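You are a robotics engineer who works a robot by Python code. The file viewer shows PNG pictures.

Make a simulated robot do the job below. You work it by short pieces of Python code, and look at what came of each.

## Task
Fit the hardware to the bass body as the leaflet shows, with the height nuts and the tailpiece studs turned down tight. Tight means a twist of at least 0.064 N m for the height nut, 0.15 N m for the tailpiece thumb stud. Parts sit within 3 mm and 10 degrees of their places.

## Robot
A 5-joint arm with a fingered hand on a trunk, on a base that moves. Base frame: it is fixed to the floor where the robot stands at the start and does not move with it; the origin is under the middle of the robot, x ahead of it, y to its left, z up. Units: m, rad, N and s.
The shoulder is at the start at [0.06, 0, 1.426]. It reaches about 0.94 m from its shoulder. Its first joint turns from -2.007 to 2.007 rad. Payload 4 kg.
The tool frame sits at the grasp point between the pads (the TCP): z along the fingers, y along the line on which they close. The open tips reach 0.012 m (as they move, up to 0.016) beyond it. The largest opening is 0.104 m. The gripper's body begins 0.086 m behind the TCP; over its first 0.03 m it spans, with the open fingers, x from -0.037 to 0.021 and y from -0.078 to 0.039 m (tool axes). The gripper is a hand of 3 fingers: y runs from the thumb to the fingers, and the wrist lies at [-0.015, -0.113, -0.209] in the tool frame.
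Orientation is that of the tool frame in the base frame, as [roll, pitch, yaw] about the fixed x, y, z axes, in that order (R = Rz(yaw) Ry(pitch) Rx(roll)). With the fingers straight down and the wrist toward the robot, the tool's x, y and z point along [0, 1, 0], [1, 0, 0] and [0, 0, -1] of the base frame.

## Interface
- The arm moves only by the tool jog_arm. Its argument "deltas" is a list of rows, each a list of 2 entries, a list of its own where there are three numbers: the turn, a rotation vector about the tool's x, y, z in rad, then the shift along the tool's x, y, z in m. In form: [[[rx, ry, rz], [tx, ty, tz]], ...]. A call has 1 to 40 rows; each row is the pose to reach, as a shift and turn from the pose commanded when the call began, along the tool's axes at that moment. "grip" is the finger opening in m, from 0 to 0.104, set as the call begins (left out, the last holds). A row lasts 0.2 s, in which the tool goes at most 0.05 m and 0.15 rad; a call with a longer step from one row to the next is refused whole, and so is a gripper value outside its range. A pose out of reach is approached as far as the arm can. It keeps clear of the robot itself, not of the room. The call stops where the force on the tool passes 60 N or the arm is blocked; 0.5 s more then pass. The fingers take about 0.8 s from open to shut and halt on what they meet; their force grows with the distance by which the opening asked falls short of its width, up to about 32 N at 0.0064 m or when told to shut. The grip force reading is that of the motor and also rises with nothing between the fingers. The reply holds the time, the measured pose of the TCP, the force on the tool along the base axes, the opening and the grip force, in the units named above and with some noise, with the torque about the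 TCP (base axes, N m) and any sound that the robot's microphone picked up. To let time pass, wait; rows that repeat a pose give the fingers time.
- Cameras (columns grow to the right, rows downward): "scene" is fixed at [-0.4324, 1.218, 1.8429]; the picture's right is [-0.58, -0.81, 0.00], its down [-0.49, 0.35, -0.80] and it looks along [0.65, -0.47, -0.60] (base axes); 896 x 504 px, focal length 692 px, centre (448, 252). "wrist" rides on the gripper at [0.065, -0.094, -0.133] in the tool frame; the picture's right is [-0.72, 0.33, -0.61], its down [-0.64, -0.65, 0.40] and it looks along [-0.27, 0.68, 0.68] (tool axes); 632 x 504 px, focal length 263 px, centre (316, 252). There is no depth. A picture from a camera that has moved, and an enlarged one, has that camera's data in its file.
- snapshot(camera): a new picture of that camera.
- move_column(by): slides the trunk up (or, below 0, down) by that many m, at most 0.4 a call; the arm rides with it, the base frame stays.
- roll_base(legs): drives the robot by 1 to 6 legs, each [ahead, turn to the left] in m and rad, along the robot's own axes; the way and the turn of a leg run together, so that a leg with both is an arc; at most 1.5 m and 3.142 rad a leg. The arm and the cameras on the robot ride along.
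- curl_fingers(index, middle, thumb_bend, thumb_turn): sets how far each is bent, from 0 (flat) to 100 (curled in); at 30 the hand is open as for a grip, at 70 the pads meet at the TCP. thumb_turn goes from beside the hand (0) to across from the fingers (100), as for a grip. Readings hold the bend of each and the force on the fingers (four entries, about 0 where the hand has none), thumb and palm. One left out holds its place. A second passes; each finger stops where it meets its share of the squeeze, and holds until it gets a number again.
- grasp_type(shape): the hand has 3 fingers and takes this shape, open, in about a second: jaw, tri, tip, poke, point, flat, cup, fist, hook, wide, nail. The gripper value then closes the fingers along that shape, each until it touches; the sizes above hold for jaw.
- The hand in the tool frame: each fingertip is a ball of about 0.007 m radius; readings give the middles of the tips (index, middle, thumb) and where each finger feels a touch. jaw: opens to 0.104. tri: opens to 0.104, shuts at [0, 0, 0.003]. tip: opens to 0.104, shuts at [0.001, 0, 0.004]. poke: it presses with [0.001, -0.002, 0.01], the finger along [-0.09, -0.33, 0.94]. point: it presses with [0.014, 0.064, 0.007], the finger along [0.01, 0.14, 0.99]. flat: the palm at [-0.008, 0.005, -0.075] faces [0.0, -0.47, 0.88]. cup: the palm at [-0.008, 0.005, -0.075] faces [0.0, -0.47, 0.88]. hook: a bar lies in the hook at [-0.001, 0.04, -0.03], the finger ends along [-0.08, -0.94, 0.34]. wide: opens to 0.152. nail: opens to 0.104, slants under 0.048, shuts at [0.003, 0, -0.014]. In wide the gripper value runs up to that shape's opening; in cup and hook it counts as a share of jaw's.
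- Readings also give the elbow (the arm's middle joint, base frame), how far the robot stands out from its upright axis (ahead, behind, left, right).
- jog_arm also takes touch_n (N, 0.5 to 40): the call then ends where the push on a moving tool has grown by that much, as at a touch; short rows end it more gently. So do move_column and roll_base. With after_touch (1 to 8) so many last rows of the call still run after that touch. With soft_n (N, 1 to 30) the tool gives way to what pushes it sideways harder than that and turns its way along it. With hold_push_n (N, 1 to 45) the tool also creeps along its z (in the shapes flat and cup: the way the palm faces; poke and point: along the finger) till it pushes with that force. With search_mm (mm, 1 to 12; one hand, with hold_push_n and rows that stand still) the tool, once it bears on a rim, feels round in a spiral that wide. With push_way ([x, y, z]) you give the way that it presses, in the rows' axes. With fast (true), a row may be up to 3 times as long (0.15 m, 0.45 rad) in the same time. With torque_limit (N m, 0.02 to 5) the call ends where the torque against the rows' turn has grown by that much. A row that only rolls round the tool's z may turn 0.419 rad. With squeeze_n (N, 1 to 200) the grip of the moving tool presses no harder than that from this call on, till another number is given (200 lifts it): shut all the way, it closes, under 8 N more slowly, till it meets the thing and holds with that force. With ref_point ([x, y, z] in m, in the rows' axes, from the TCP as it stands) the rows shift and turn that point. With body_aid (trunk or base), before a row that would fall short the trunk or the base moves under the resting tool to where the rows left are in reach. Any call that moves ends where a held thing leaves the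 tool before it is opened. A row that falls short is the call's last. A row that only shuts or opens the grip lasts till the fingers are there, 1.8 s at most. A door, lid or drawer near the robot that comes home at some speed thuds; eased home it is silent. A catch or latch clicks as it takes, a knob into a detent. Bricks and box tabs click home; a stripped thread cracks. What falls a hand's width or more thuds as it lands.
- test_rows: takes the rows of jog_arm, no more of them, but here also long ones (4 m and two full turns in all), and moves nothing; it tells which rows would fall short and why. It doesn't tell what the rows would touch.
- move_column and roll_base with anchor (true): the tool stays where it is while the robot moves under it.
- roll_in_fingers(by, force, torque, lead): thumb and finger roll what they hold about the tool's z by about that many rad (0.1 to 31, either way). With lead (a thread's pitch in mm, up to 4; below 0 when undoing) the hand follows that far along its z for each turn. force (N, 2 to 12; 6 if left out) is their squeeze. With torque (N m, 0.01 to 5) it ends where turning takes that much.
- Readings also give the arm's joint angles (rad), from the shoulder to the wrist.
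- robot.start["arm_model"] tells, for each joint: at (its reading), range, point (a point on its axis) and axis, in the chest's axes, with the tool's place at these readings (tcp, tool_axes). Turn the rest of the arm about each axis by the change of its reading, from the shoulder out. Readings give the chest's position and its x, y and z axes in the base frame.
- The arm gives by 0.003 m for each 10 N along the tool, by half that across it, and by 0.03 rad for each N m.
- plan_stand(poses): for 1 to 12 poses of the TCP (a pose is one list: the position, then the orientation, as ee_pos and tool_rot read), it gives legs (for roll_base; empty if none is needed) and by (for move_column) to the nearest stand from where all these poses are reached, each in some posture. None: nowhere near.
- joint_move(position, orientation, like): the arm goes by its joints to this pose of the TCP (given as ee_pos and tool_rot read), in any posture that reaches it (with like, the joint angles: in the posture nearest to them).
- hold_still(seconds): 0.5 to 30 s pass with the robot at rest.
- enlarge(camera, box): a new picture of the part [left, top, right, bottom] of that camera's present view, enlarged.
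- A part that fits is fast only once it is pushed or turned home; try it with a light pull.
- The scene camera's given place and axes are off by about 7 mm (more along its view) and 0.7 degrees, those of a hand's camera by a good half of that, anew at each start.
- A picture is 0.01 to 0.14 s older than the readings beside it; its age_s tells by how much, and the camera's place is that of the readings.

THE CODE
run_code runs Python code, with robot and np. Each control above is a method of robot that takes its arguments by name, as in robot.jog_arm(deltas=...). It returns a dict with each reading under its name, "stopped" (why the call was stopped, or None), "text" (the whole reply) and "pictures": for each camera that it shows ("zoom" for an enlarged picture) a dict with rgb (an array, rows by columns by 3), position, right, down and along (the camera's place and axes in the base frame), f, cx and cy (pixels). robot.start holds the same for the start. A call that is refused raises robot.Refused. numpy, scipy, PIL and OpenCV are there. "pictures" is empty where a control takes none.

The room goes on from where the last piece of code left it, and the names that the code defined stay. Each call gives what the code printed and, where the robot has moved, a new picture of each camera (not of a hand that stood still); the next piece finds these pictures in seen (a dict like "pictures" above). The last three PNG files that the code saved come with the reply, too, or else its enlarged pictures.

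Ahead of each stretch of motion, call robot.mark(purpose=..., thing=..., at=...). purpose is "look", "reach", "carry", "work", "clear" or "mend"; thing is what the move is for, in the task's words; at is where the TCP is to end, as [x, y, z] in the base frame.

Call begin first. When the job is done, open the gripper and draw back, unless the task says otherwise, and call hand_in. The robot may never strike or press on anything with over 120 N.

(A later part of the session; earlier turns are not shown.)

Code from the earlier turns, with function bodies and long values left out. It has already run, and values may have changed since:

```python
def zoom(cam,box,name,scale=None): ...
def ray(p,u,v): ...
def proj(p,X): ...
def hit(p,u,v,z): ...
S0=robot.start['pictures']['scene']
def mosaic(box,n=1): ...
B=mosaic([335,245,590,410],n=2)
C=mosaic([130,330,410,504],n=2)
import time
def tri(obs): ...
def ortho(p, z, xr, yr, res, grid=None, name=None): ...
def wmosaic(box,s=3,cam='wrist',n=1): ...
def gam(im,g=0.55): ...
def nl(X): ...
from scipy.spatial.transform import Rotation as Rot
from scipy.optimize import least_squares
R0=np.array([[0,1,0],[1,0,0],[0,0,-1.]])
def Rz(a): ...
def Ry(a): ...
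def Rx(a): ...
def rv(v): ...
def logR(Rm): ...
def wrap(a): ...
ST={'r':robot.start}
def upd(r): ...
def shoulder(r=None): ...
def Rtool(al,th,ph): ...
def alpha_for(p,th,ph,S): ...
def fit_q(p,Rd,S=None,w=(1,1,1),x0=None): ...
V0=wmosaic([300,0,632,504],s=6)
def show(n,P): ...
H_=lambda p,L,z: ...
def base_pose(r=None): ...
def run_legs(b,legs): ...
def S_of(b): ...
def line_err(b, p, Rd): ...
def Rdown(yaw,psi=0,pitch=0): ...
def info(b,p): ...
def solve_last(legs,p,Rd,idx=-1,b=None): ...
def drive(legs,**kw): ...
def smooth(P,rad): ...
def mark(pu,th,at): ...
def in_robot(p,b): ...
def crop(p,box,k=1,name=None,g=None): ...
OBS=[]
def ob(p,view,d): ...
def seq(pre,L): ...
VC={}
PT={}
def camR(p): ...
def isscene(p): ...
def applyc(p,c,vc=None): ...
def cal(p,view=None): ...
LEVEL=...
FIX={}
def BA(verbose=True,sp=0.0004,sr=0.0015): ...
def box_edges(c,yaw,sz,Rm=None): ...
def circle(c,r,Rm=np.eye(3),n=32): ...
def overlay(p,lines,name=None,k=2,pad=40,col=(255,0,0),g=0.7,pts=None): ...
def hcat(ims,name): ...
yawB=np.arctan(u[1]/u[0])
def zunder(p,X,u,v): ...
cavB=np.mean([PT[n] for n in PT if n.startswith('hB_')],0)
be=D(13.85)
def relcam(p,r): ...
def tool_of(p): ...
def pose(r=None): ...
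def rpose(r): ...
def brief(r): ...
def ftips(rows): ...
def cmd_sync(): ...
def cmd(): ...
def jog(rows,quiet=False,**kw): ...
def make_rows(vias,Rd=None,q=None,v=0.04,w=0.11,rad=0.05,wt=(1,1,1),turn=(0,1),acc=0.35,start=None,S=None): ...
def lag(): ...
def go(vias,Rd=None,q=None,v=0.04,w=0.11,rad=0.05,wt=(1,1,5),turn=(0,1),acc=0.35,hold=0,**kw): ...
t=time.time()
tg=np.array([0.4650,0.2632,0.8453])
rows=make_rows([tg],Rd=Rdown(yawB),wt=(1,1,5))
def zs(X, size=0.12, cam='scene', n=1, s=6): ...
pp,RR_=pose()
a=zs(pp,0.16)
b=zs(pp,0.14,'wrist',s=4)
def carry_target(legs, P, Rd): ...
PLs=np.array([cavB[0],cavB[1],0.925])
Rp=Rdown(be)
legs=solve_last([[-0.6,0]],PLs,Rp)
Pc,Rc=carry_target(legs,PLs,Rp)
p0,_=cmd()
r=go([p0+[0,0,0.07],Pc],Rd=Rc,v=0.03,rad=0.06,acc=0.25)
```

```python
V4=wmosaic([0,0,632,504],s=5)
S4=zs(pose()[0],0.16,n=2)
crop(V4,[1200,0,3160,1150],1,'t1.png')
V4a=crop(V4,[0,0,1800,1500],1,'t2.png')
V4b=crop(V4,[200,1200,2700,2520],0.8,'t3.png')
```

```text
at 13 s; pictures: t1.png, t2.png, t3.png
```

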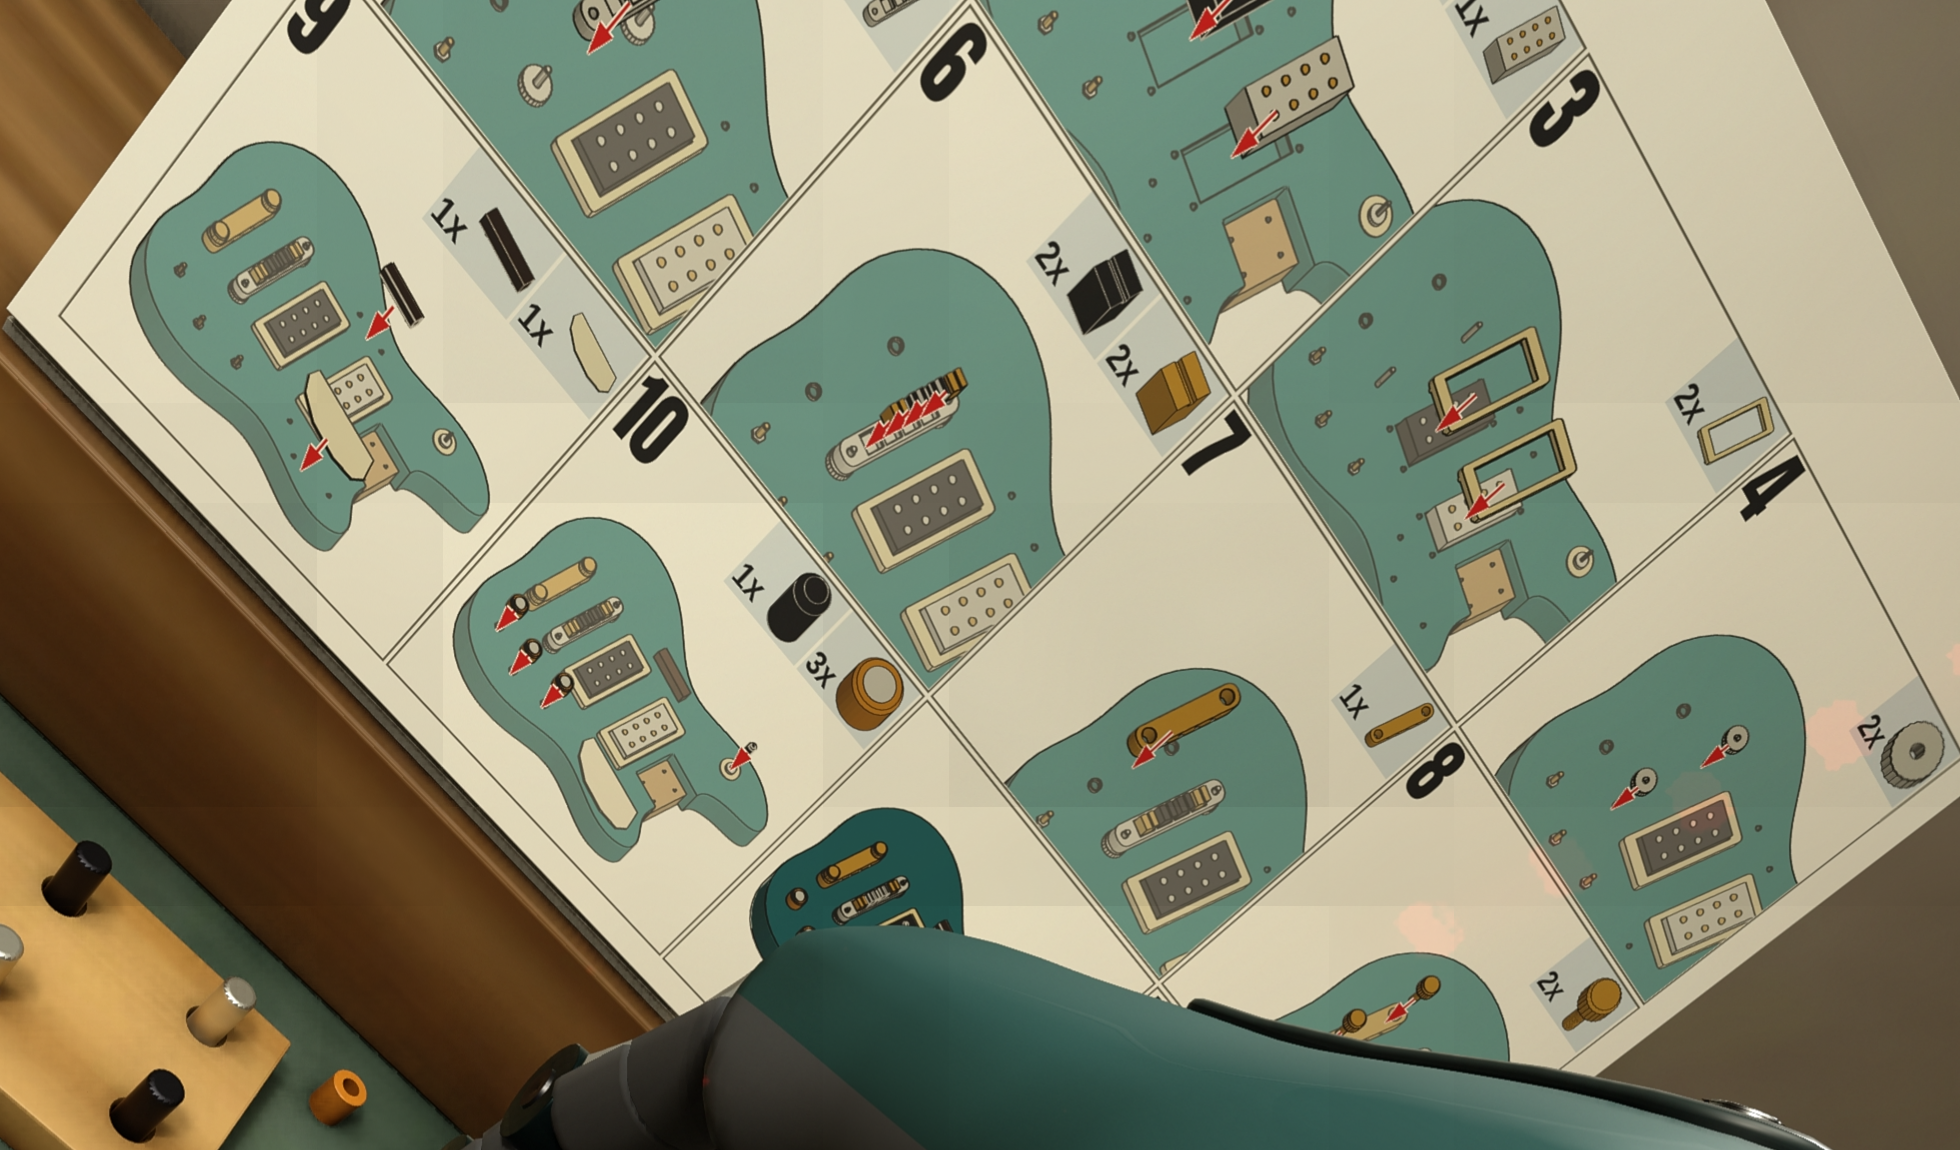

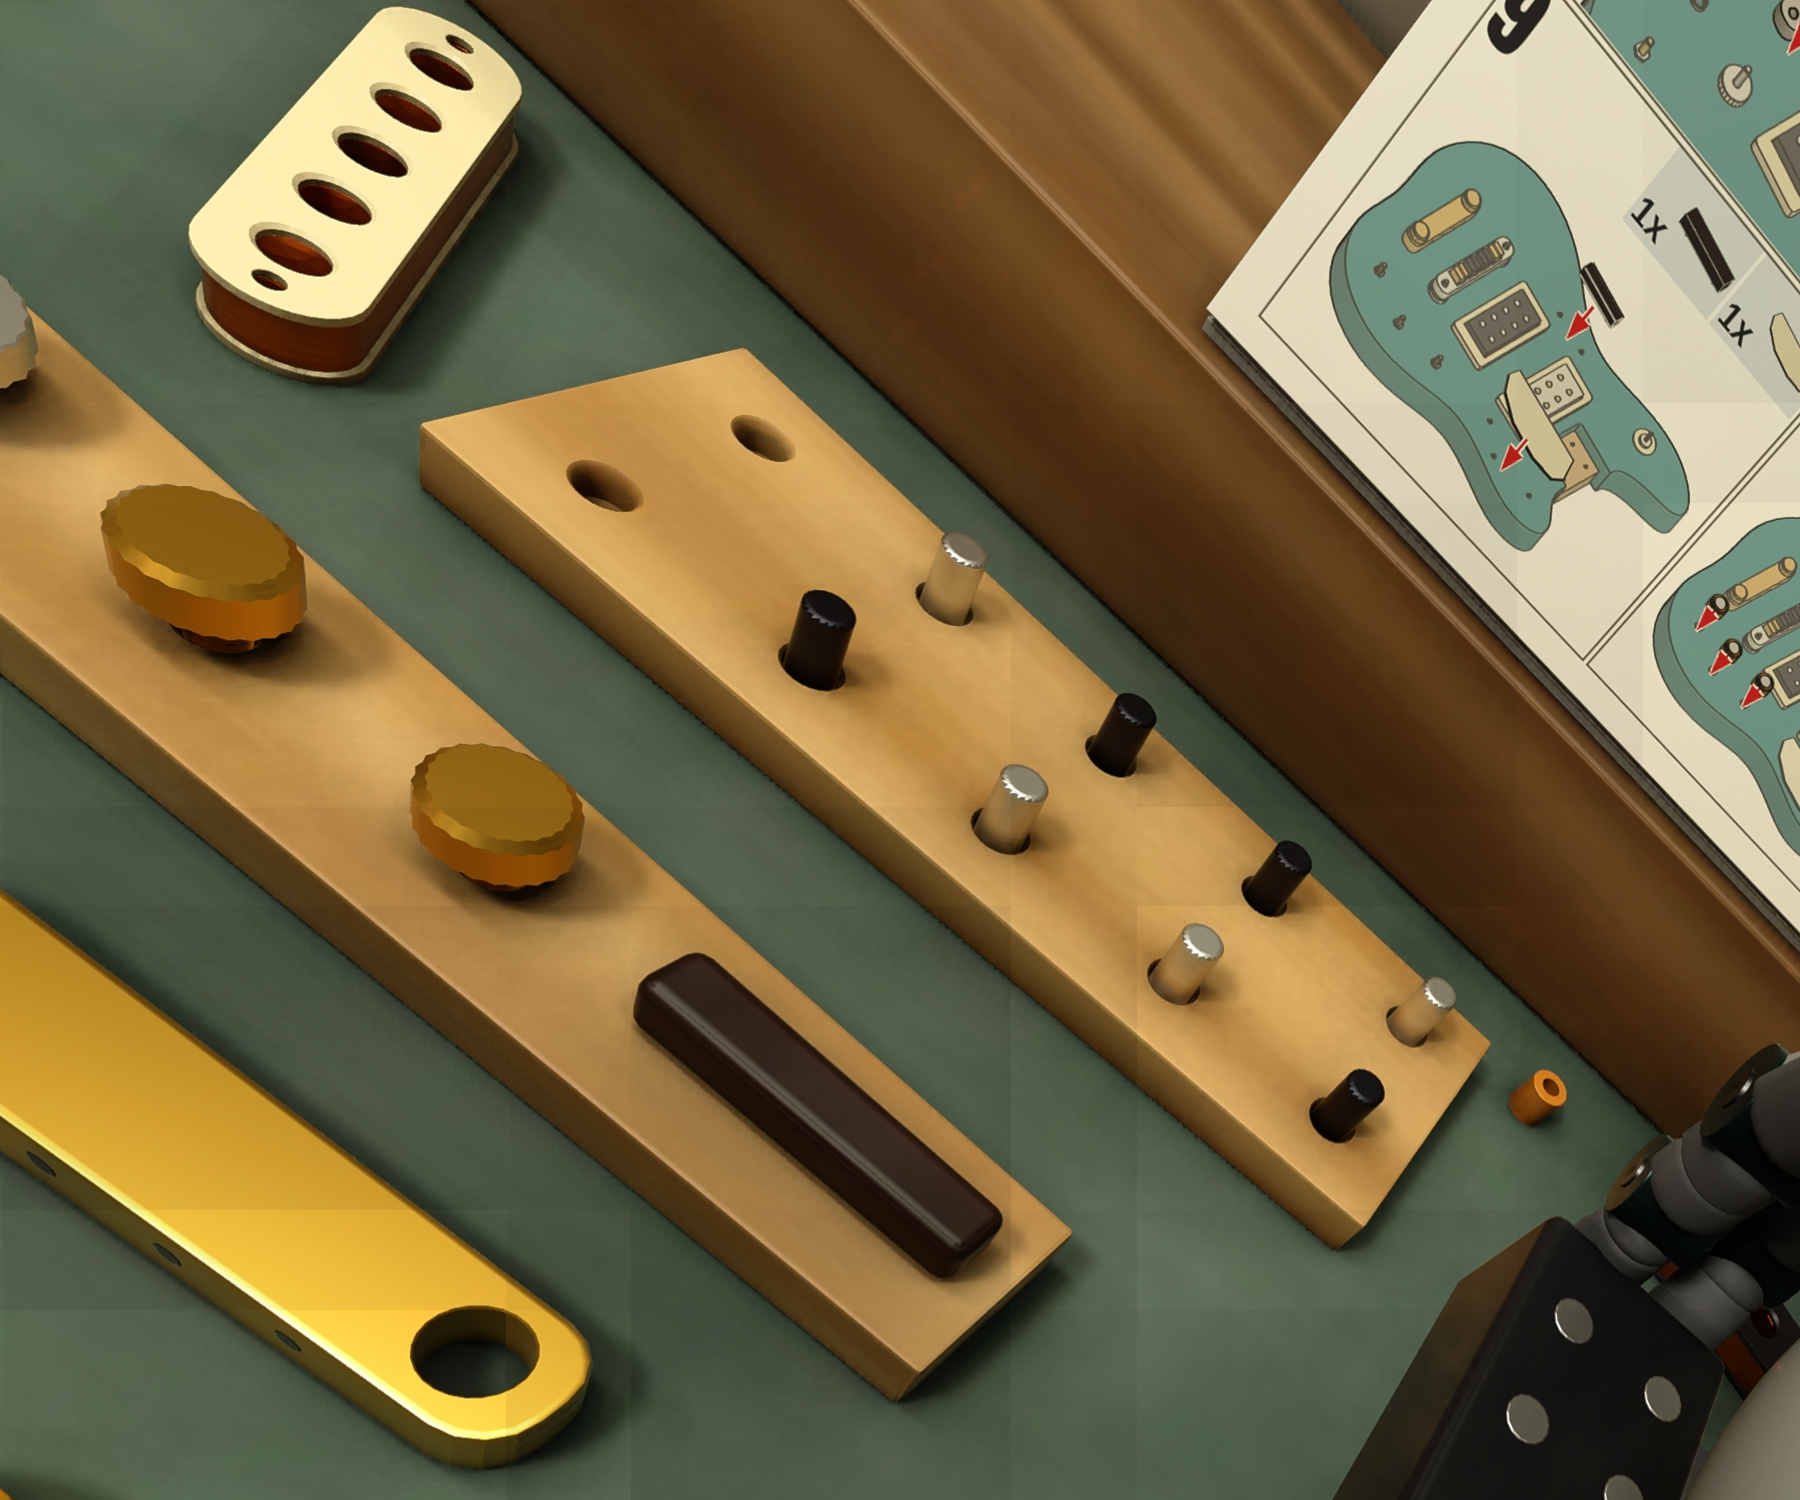

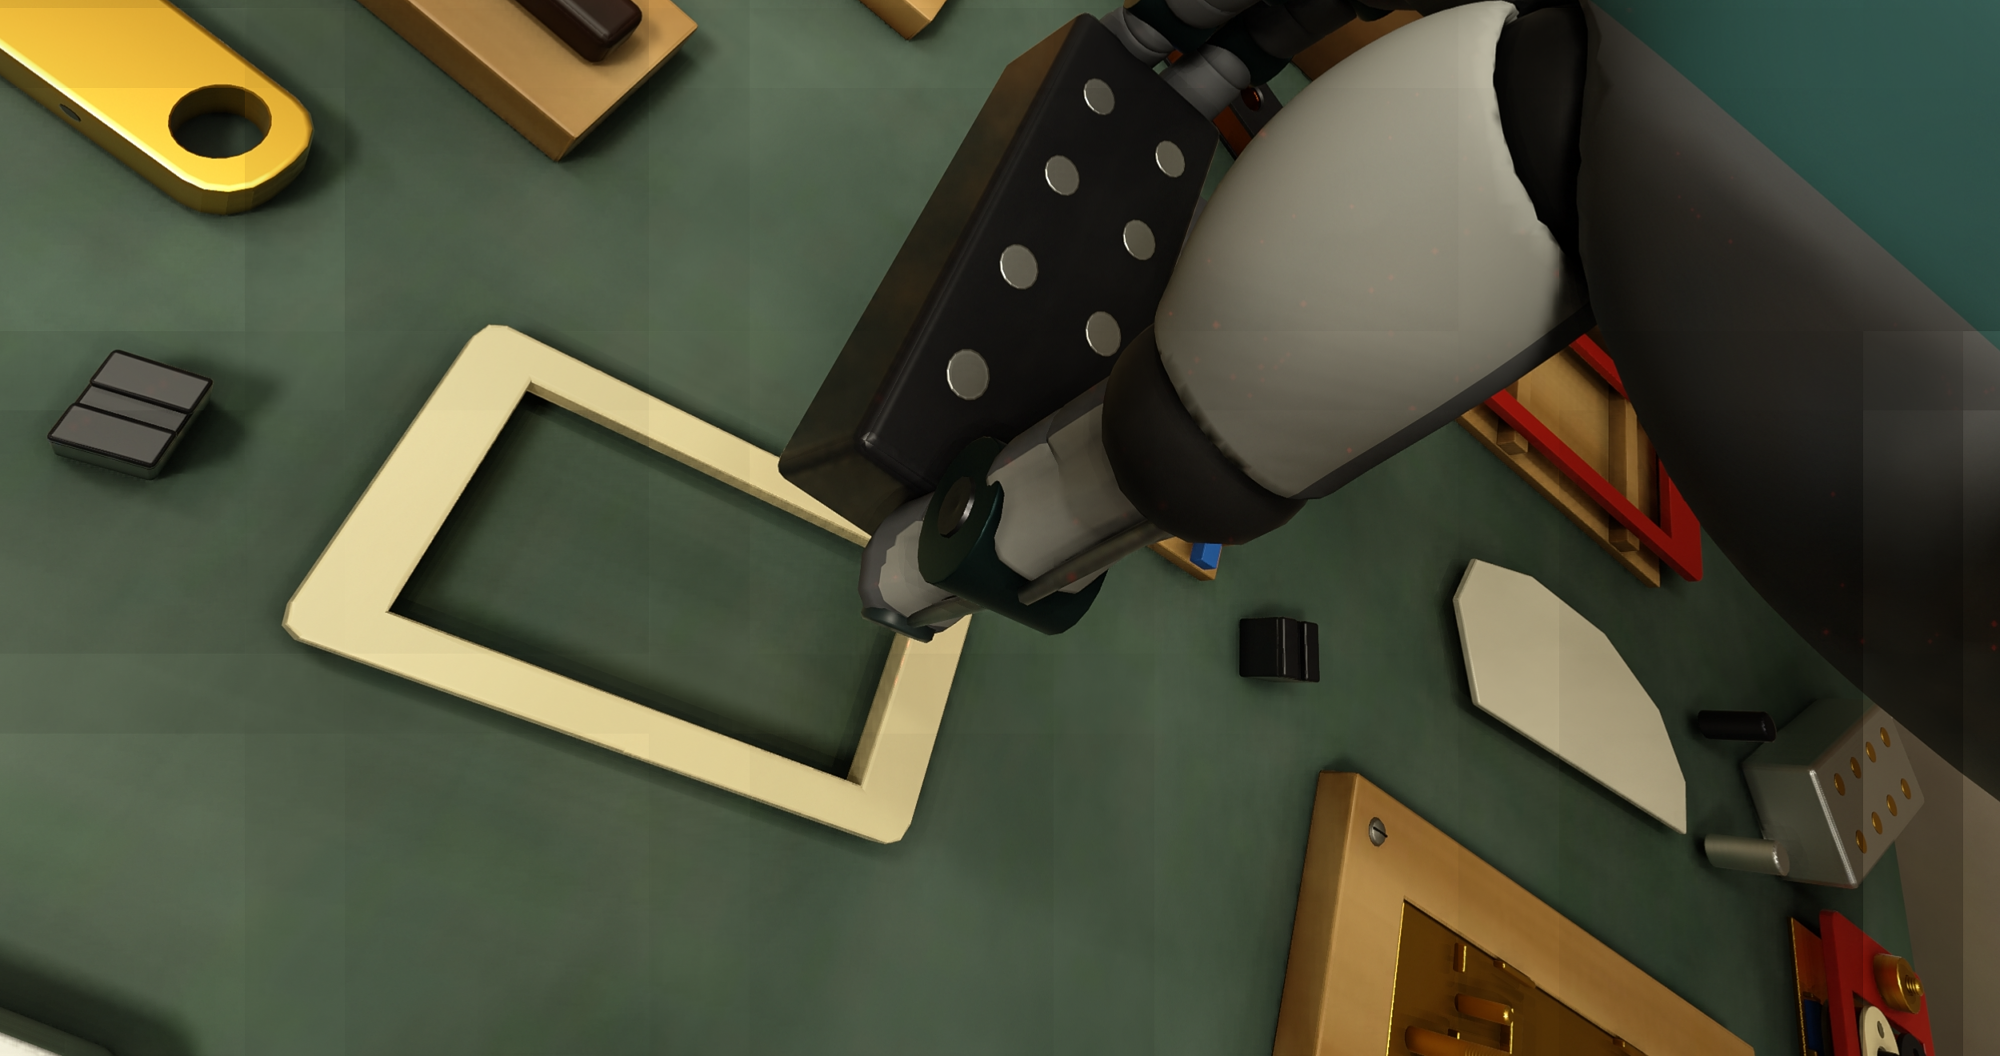

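```python
ob(V4a,'V4',{'p1':(1202,942),'p2':(1440,992),'p3':(1367,1085),'p4':(1294,855),'sp2':(1550,1085),'rkN':(919,1372),'rkF':(1072,1232),'pbN':(1366,1227),'rkNb':(897,1400),'pbNb':(1337,1249),'ph1':(604,486),'ph2':(763,438),'tlR':(475,1351),'leafL':(1208,307),'bo1':(460,45),'bo2':(269,279)})
ob(B,'S',{'ph1':(400,423),'ph2':(323,375),'tlR':(885,445),'leafL':(282,119),'bo1':(85,471),'bo2':(333,512)})
ob(V4b,'V4',{'r2FL':(531,382),'r2NL':(386,611),'r2NR':(862,785),'jFL':(1379,831),**seq('cL',[(1839,783),(1856,767),(1871,751),(1885,737)]),**seq('cR',[(1861,841),(1877,822),(1892,805),(1906,789)])})
legs=solve_last([[-0.6,0]],PLs,Rp)
r=drive(legs)
print(line_err(base_pose(),PLs,Rp))
```

```text
legs [[-0.654, 0.0]] err [0.]
base nl [-0.0078  0.9763] head -91.6 r 0.612 q1 93.0
t 16.7 p [0.3624 1.0446 0.9254] yawY 13.95 z [-0.0032 -0.0037] F [0.4, -0.6, -1.0] T [-0.03, 0.0, 0.0] gap 0.0849 gf 14.8 ff [9.1, 4.9, 0.1, 0.0, 14.1, 0.0] | touch: [[0.0065, 0.044, 0.0027], [-0.0111, 0.0429, 0.0033], [-0.0002, -0.0456, -0.0003]]
  base [-0.2406  0.9419 -1.3554] [-0.0081  0.9721] -91.51073780851249
0.004176505063782879
at 17 s; pictures: scene, wrist
```

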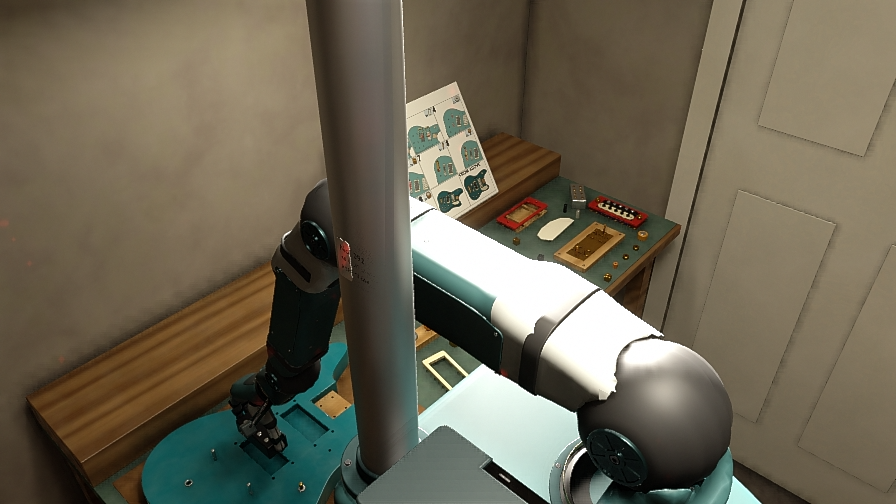

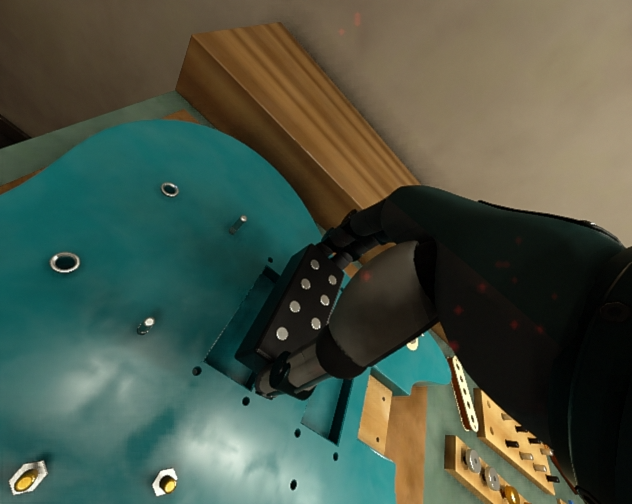

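```python
V5=wmosaic([0,150,560,504],s=5)
S5=wmosaic([170,370,345,504],s=6,cam='scene',n=2)
V5a=crop(V5,[0,0,1900,1770],1,'t1.png',g=0.75)
V5b=crop(V5,[1500,800,2800,1770],1,'t2.png',g=0.75)
S5a=crop(S5,[0,0,9999,9999],1.5,'t3.png',g=0.6)
```

```text
at 17 s; pictures: t1.png, t2.png, t3.png
```

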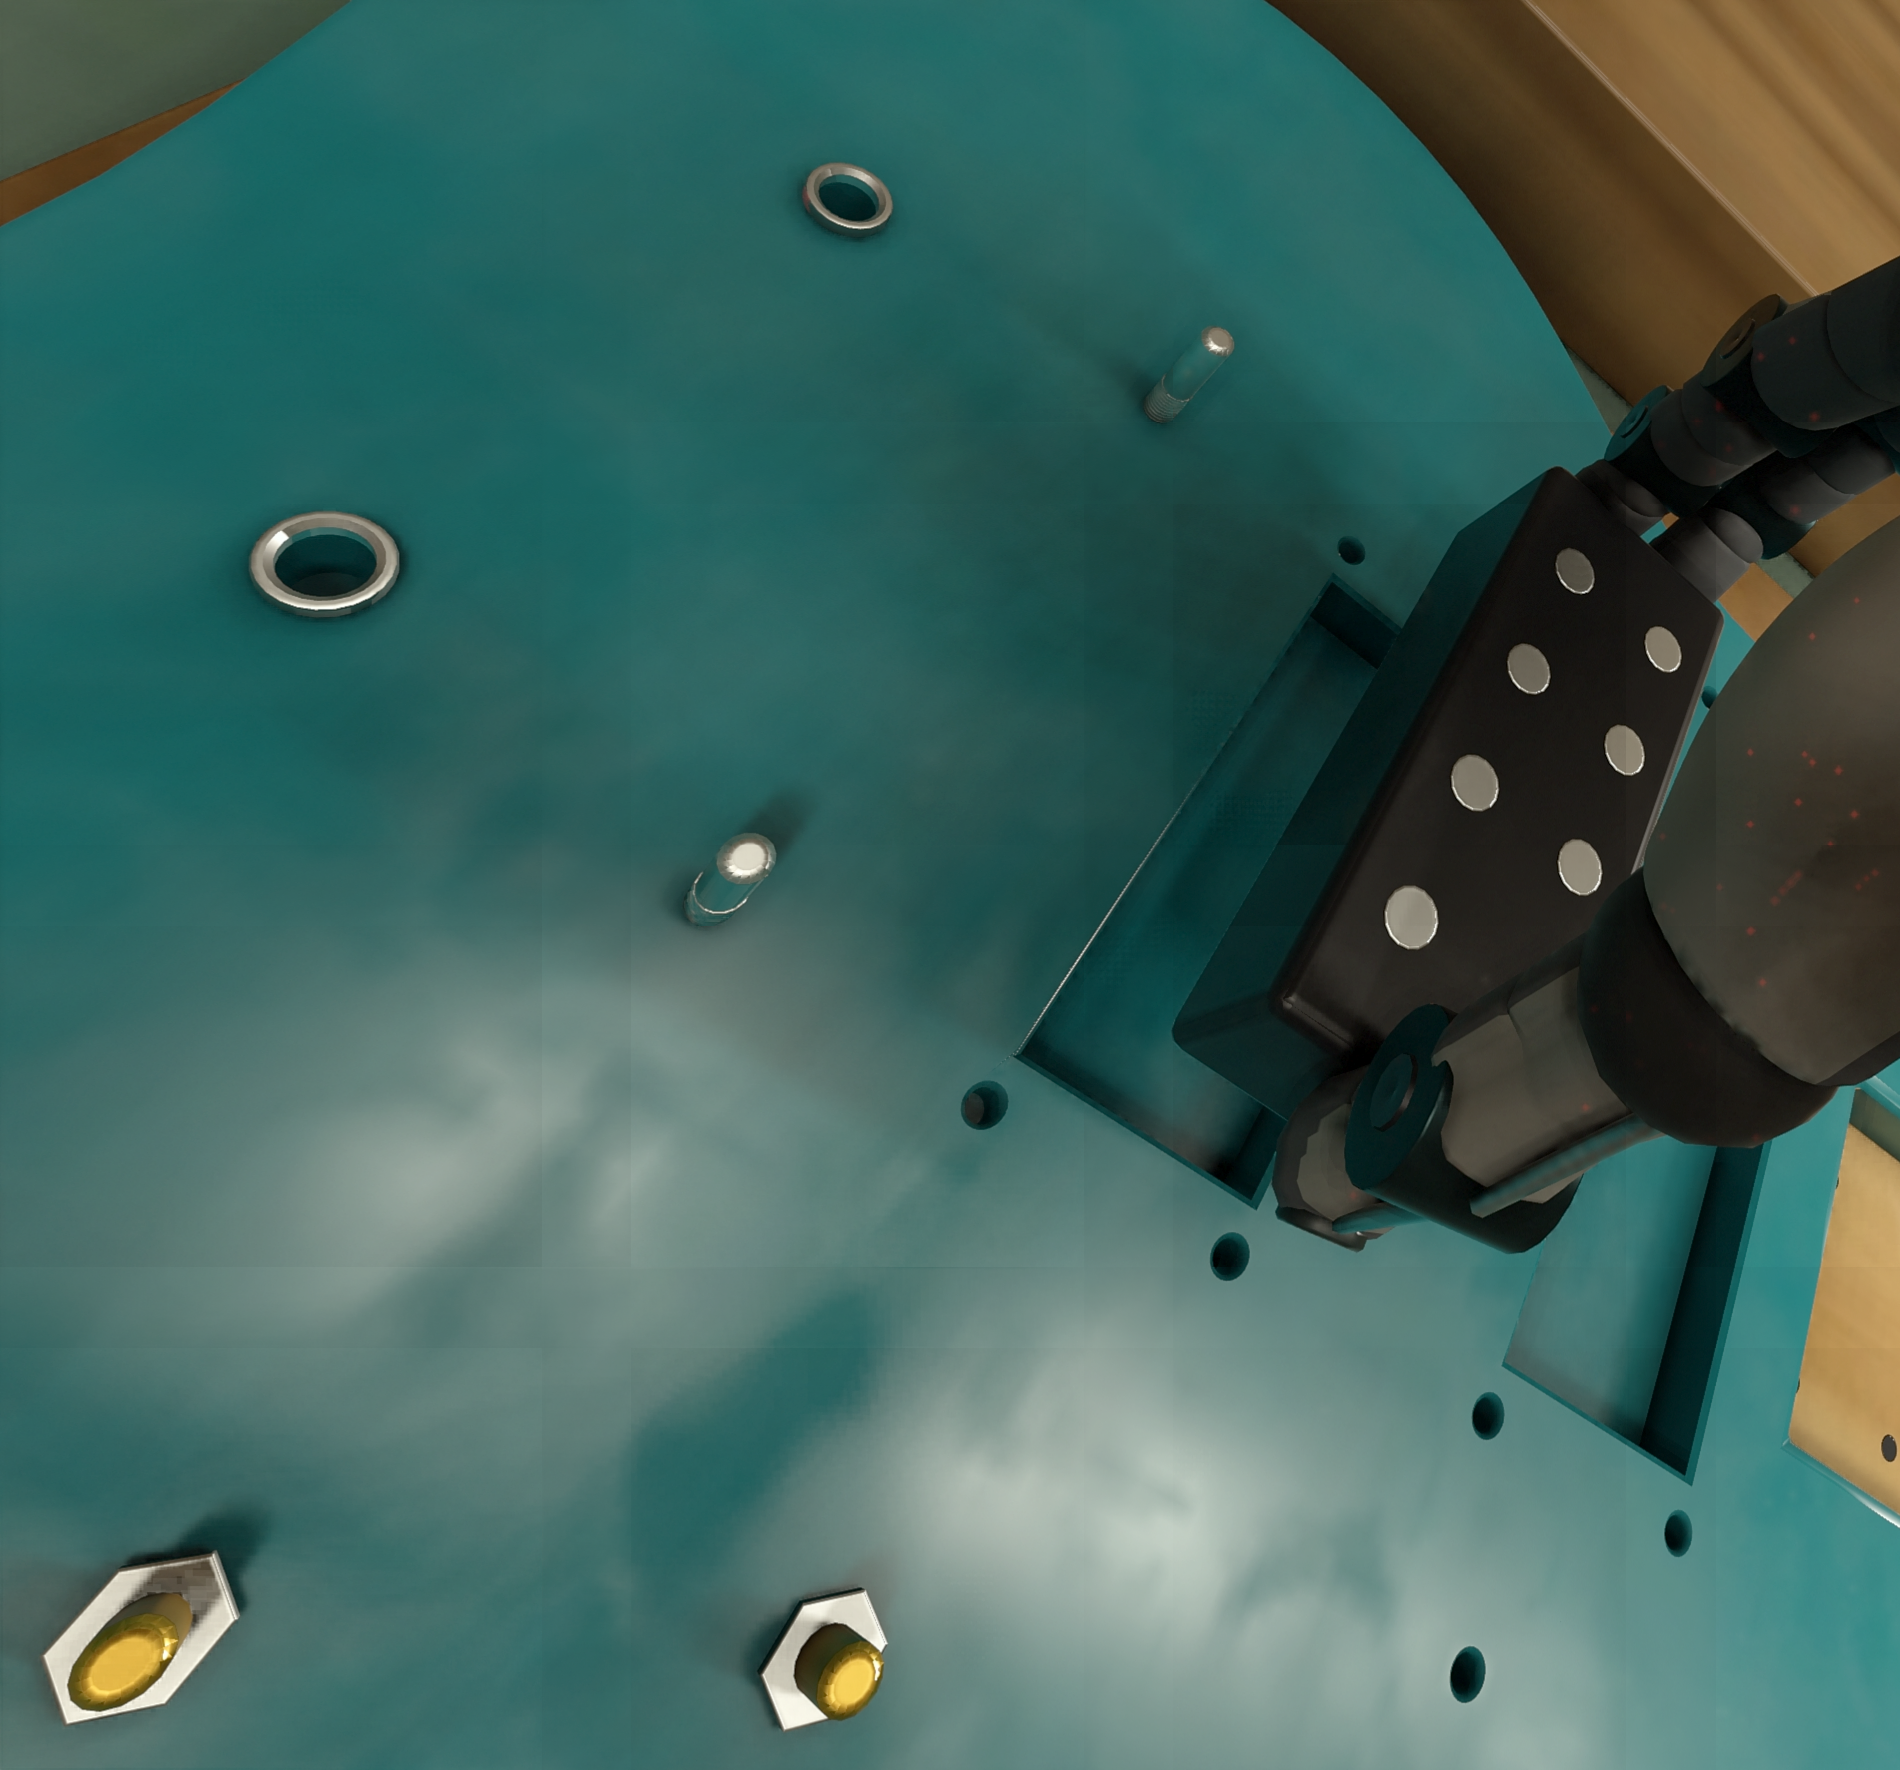

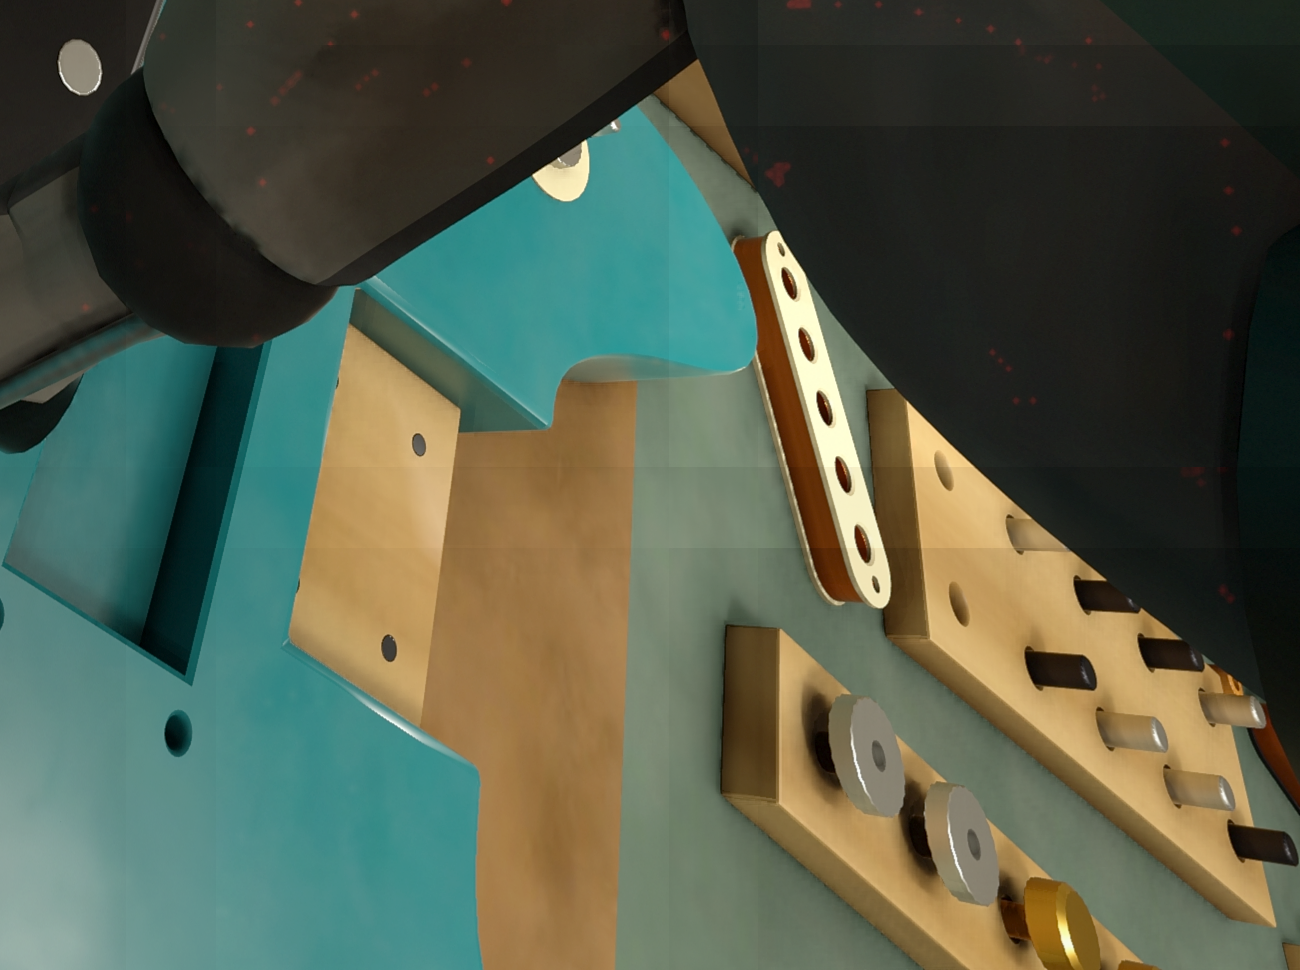

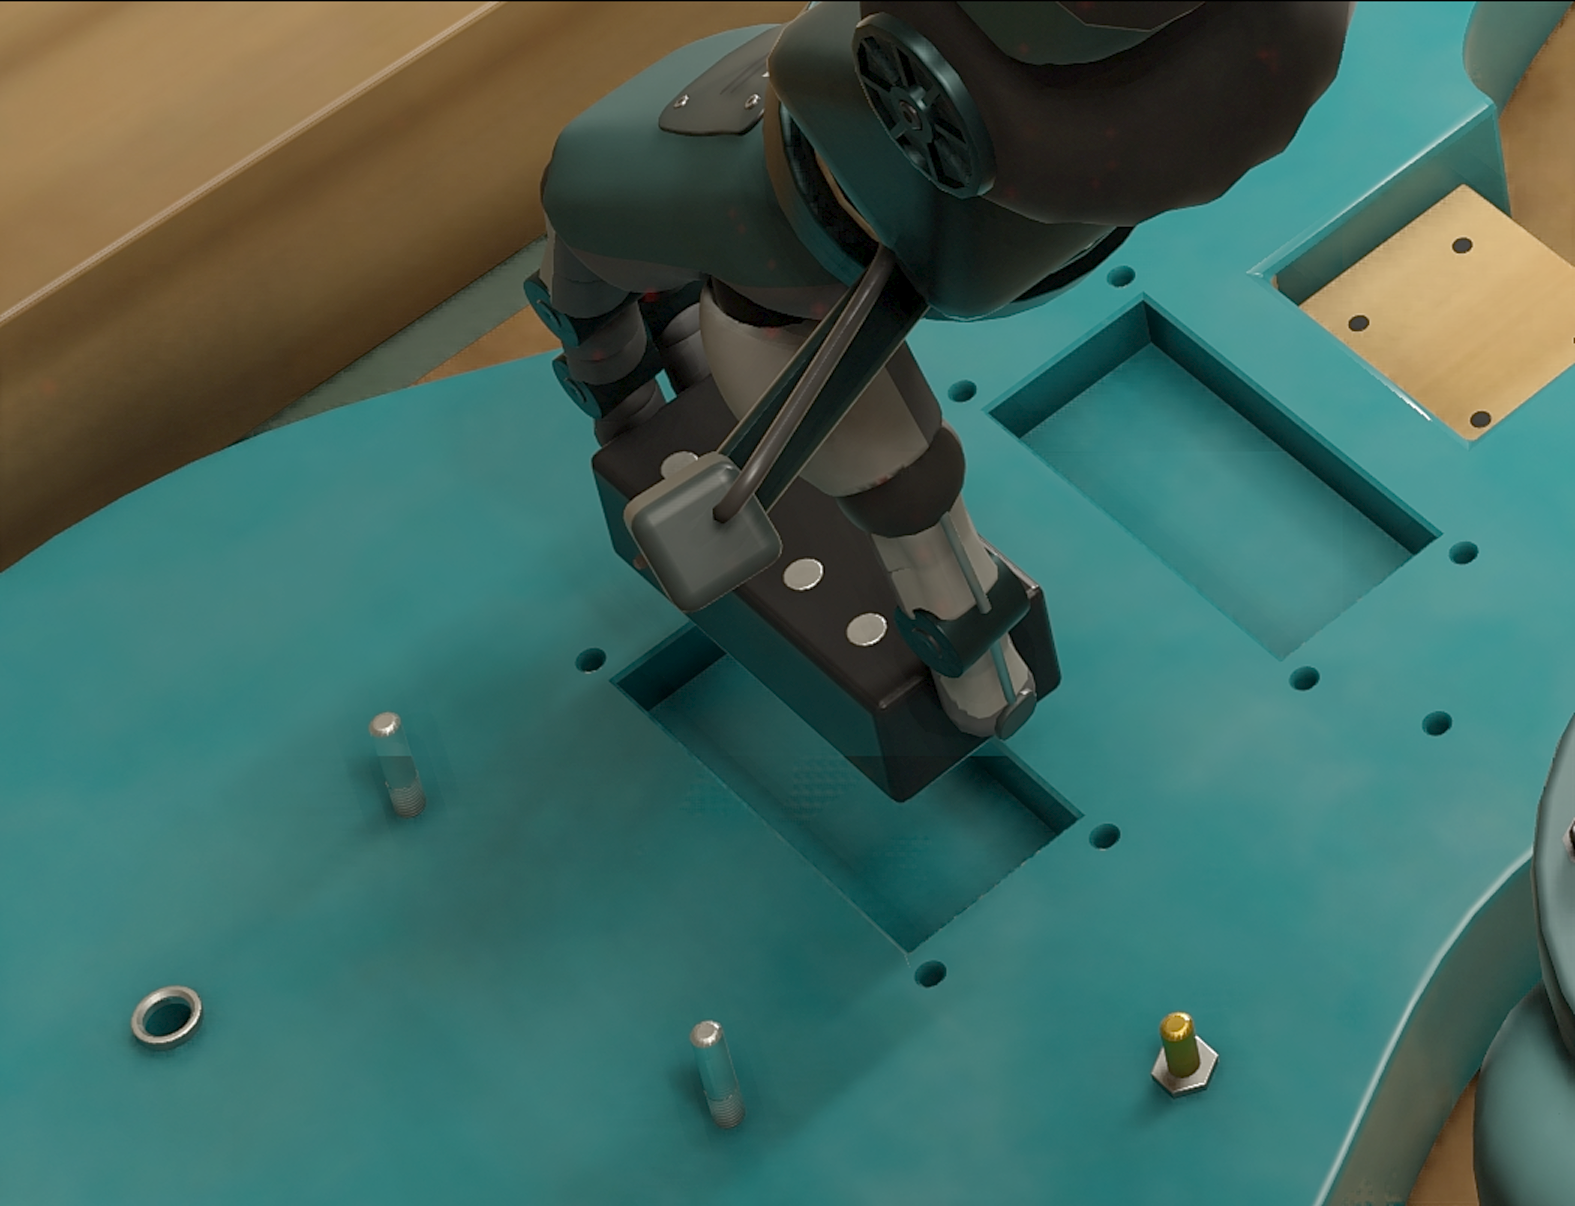

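```python
ob(V5a,'V5',{'buF':(848,198),'buN':(325,562),'postF':(1218,340),'postN':(747,856),'hB_FL':(1351,550),'hB_NL':(985,1105),'hB_NR':(1230,1256),'hN_NL':(1488,1415),'hN_NR':(1678,1533),'pg1':(1468,1674),'sh1':(851,1683),'sh3':(121,1668)})
ob(V5b,'V5',{'np3':(419,444),'np4':(389,648),'bo1':(782,249),'bo2':(876,583),'nut1':(879,756),'nut2':(974,844),'ph2':(944,470),'ph1':(960,604)})
ob(C,'S',{'np4':(1296,466)})
ob(V0,'V0',{'buN':(403,111),'sh2':(331,36)})
OBS[:]=[o for o in OBS if not(o[2]=='sh3' and o[0]=='V0')]
sd=BA(sp=0.00015,sr=0.0003)
for n in ['bL0','bR3','hB_FL','hB_FR','hB_NL','hB_NR','hN_NL','hN_NR','postF','postN','buF','buN','sh1','rkNb','pbNb','K2','r2FL','ti','tm','tt']: print(n,PT[n],sd[n]*1000, PT[n]-FIX[n][0] if n in FIX else '')
```

```text
rms 0.643552755023853
S [  4.506   -2.2705   2.6711   5.9845 -13.7076  -9.0214] [1.121  1.2083 0.7594 0.7806 0.6928 0.5466]
W [0.7103 1.5747 1.1623 0.2653 1.4521 2.3294] [0.3653 0.3423 0.4818 0.4044 0.4366 0.3434]
V0 [ 0.0247 -0.0197  0.2072  0.009  -0.313  -0.0323]
V1 [-0.0153 -0.1133 -0.0842 -0.1744  0.2384 -0.0299]
V2 [ 0.1823  0.1364  0.0379  0.1451 -0.2823  0.3412]
V4 [-0.3243 -0.0742 -0.0645 -0.0806  0.1842 -1.1536]
V5 [ 0.0774  0.0459 -0.0683  0.4267  0.0621  0.3334]
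[('S', 'r2NR', [1.3, -3.5]), ('S', 'r1NL', [-0.2, -3.5]), ('V1', 'r2NL', [-3.5, -0.8]), ('V1', 'r2FR', [0.3, 2.9]), ('V4', 'r2NR', [-2.7, -0.2])]
bL0 [0.4921 0.271  0.8473] [0.4288 0.3677 0.5491] 
bR3 [0.4351 0.2524 0.8472] [0.3715 0.3653 0.5444] 
hB_FL [0.4077 1.0801 0.8646] [0.448  0.3994 0.5938] 
hB_FR [0.4172 1.0413 0.8647] [0.5121 0.4682 0.5978] 
hB_NL [0.3049 1.0546 0.8646] [0.3756 0.387  0.5947] 
hB_NR [0.3145 1.0158 0.8646] [0.373  0.395  0.5901] 
hN_NL [0.3261 0.9693 0.8645] [0.3694 0.4082 0.5834] 
hN_NR [0.3356 0.9304 0.8645] [0.3658 0.4195 0.5778] 
postF [0.3948 1.12   0.8891] [0.5012 0.4023 0.6617] 
postN [0.2978 1.0962 0.8892] [0.3888 0.3824 0.6572] 
buF [0.3735 1.1725 0.8667] [0.4792 0.4325 0.6822] 
buN [0.2919 1.152  0.8676] [0.3962 0.4264 0.7319] 
sh1 [0.2596 1.0249 0.8783] [0.3528 0.3959 0.646 ] 
rkNb [0.4914 0.4801 0.8195] [0.3917 0.3654 0.6258] 
pbNb [0.5883 0.4547 0.8198] [0.541  0.3732 0.678 ] 
K2 [0.3858 0.3433 0.8341] [0.3359 0.3325 0.5715] 
r2FL [0.4555 0.4463 0.834 ] [0.3395 0.3344 0.5277] 
ti [0.4855 0.2727 0.9107] [0.3932 0.3487 0.4606] [-0.0001  0.0003 -0.0002]
tm [0.4862 0.2553 0.9097] [0.4171 0.3713 0.4964] [0.0001 0.0002 0.0006]
tt [0.3676 0.2668 0.9119] [0.4202 0.4563 0.4898] [-0.0003  0.     -0.0003]
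at 17 s; pictures: none, as the robot has not moved
```

```python
sd=BA(verbose=False,sp=0.0003,sr=0.0007)
ZT=0.8195;ZB=float(np.mean([PT[n][2] for n in LEVEL[0]]))
def fit_pose(obs,c0,R0_,sig_t=0.01,sig_r=0.2,vb=True):
    # obs: (calibrated picture, model point, u, v)
    def res(x):
        Rm=rv(x[3:])@R0_;c=c0+x[:3]
        return np.r_[np.concatenate([proj(p,c+Rm@np.array(m))-[u,v] for p,m,u,v in obs]),x[:3]/sig_t,x[3:]/sig_r]
    s=least_squares(res,np.zeros(6),x_scale=0.001,loss='soft_l1',f_scale=2)
    if vb: print('res',np.round(s.fun[:-6],1),'sd',np.round(1000*np.sqrt(np.diag(np.linalg.inv(s.jac.T@s.jac))),2))
    return c0+s.x[:3],rv(s.x[3:])@R0_
def ypr(Rm): return np.round(np.degrees(Rot.from_matrix(Rm).as_euler('ZYX')),2)
def body_frame():
    # fit the body's hole pattern
    G={'hB_FL':(.053,.02),'hB_FR':(.053,-.02),'hB_NL':(-.053,.02),'hB_NR':(-.053,-.02)}
    G.update({k.replace('hB','hN'):(a,b-0.088) for k,(a,b) in G.items()})
    f=lambda x:np.concatenate([x[:2]+Rz(x[2])[:2,:2]@np.array(g)-PT[k][:2] for k,g in G.items()])
    s=least_squares(f,[cavB[0],cavB[1],be]);print('body res mm',np.round(s.fun*1000,2));return np.r_[s.x[:2],ZB],s.x[2]
OB,yawC=body_frame();RB=Rz(yawC);print(OB,np.degrees(yawC))
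for n in ['postF','postN','buF','buN','sh1','sw','th1','th2','pg1','pg2','pg3']: print(n,np.round(RB.T@(PT[n]-OB)*1000,2))
def dotm(side,i): return [0.0285-0.019*i,0.009 if side=='L' else -0.009,0]
v5,s5=cal(V5a,'V5'),cal(S5a)
o=[(v5,dotm('L',i),*uv) for i,uv in enumerate([(1575,571),(1529,668),(1475,782),(1411,917)])]+[(v5,dotm('R',i),*uv) for i,uv in enumerate([(1663,649),(1624,750),(1580,867)])]+[(s5,dotm('L',2),803,574),(s5,dotm('L',3),866,629)]
pp,RR_=pose()
c,Rm=fit_pose(o,pp,Rz(be));print(c,ypr(Rm))
def inhand(c,Rm,view=None):
    pp,RR_=pose()
    if view in VC:
        w=ST['w'];pp=w['position']+VC[view][:3]+rv(VC[view][3:])@(pp-w['position']);RR_=rv(VC[view][3:])@RR_
    ST['ih']=(RR_.T@(c-pp),RR_.T@Rm);print('in hand mm',np.round(ST['ih'][0]*1000,2),np.degrees(logR(ST['ih'][1]@R0.T)));return ST['ih']
inhand(c,Rm,'V5')
def tool_for(c,Rm):
    t,Q=ST['ih'];Rt=Rm@Q.T;return c-Rt@t,Rt
def part_now():
    pp,RR_=pose();t,Q=ST['ih'];return pp+RR_@t,RR_@Q
print(tool_for(OB+[0,0,0.0275],RB),lag())
```

```text
body res mm [ 0.05 -0.02  0.22 -0.08  0.06 -0.    0.08 -0.03 -0.51  0.12 -0.13  0.08  0.09 -0.06  0.14 -0.01]
[0.3614 1.0481 0.8644] 13.928448851802521
postF [50.02 61.93 24.47]
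postN [-49.95  62.12  24.62]
buF [ 41.97 118.07   2.12]
buN [-42.26 117.82   2.85]
sh1 [-104.19    2.05   13.74]
sw [  98.27 -180.52   18.2 ]
th1 [ 84.13 -19.88   0.04]
th2 [ 83.98 -64.12  -0.01]
pg1 [-80.1  -78.03  -0.04]
pg2 [-102.26 -111.7     0.02]
pg3 [ -88.27 -168.1    -0.06]
res [ 0.1 -0.3 -0.3  0.6 -0.4  0.5 -0.1 -0.3  0.  -0.   0.3 -0.1 -0.5 -0.2 -0.1 -0.9  0.  -0.6] sd [0.38 0.14 0.47 8.82 5.   2.44]
[0.3621 1.0434 0.9271] [13.83  0.72  0.7 ]
in hand mm [-1.24 -0.84 -1.78] [0.501  0.7898 0.1587]
(array([0.362 , 1.0495, 0.8901]), array([[-0.2433,  0.9699,  0.0118],
       [ 0.9698,  0.2434, -0.0113],
       [-0.0138,  0.0087, -0.9999]])) (array([0.0004, 0.0002, 0.0001]), array([-0.0031,  0.0013, -0.0011]))
at 17 s; pictures: scene, wrist
```

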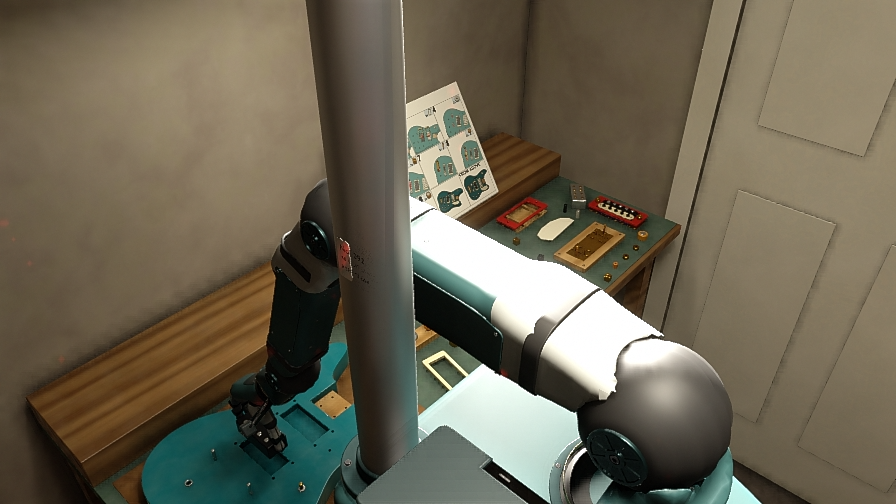

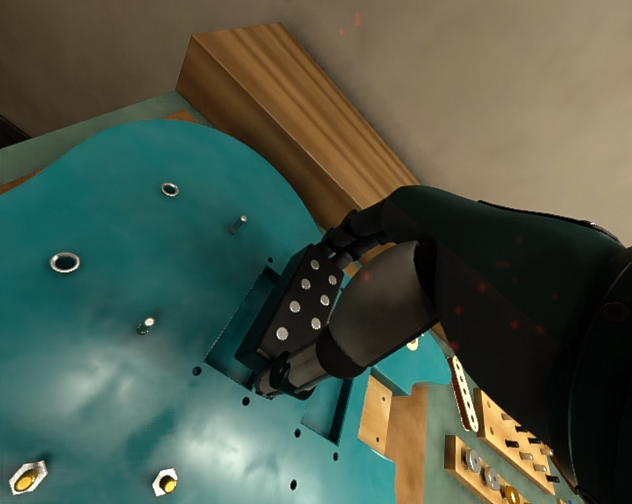

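```python
def aim(X,Rm,ref=(0,0,0),wt=(1,1,5),vb=True):
    # tool pose that puts the held part's point ref at X, the part turned as near Rm as five joints allow
    t,Q=ST['ih'];tr=t+Q@np.array(ref);Rt=Rm@Q.T;S=shoulder();p=X-Rt@tr
    for i in range(3):
        q,e=fit_q(p,Rt,S,wt);Rf=Rtool(alpha_for(p,q[0],q[1],S),*q);p=X-Rf@tr
    if vb: print('aim',p,'resid deg',np.round(np.degrees(e),2))
    return p,q
def bw(x,y,z=0): return OB+RB@np.array([x,y,z])/1000
def part_err(X,Rm,ref=(0,0,0)):
    c,Rr=part_now();print('part off mm (body axes)',np.round(RB.T@(c+Rr@np.array(ref)-X)*1000,2),'deg',np.round(np.degrees(RB.T@logR(Rr@Rm.T)),2))
    return c+Rr@np.array(ref)-X
ref=[0,0,-0.0275]
p,q=aim(bw(0,0,2.5),RB,ref)
mark('carry','black pickup',p-[0,0,0.0165])
r=go([p+[0,0,0.018],p],q=q,v=0.015,rad=0.015,hold=1)
part_err(bw(0,0,2.5),RB,ref)
```

```text
aim [0.3621 1.0491 0.8926] resid deg [0.89 0.23 0.03]
t 18.7 p [0.362  1.0478 0.8911] yawY 14.23 z [0.0093 0.0042] F [-0.5, 0.2, -1.9] T [0.01, 0.02, 0.0] gap 0.0849 gf 15.2 ff [9.1, 4.9, 0.1, 0.1, 14.0, 0.0] | touch: [[0.0061, 0.0444, 0.0028], [-0.0116, 0.0431, 0.0038], [0.0006, -0.0456, 0.0005]]
  rows 6 err mm [-0.09 -1.23 -1.5 ]
part off mm (body axes) [-0.34 -1.19 -1.5 ] deg [ 0.89 -0.07  0.15]
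at 19 s; pictures: scene, wrist
```

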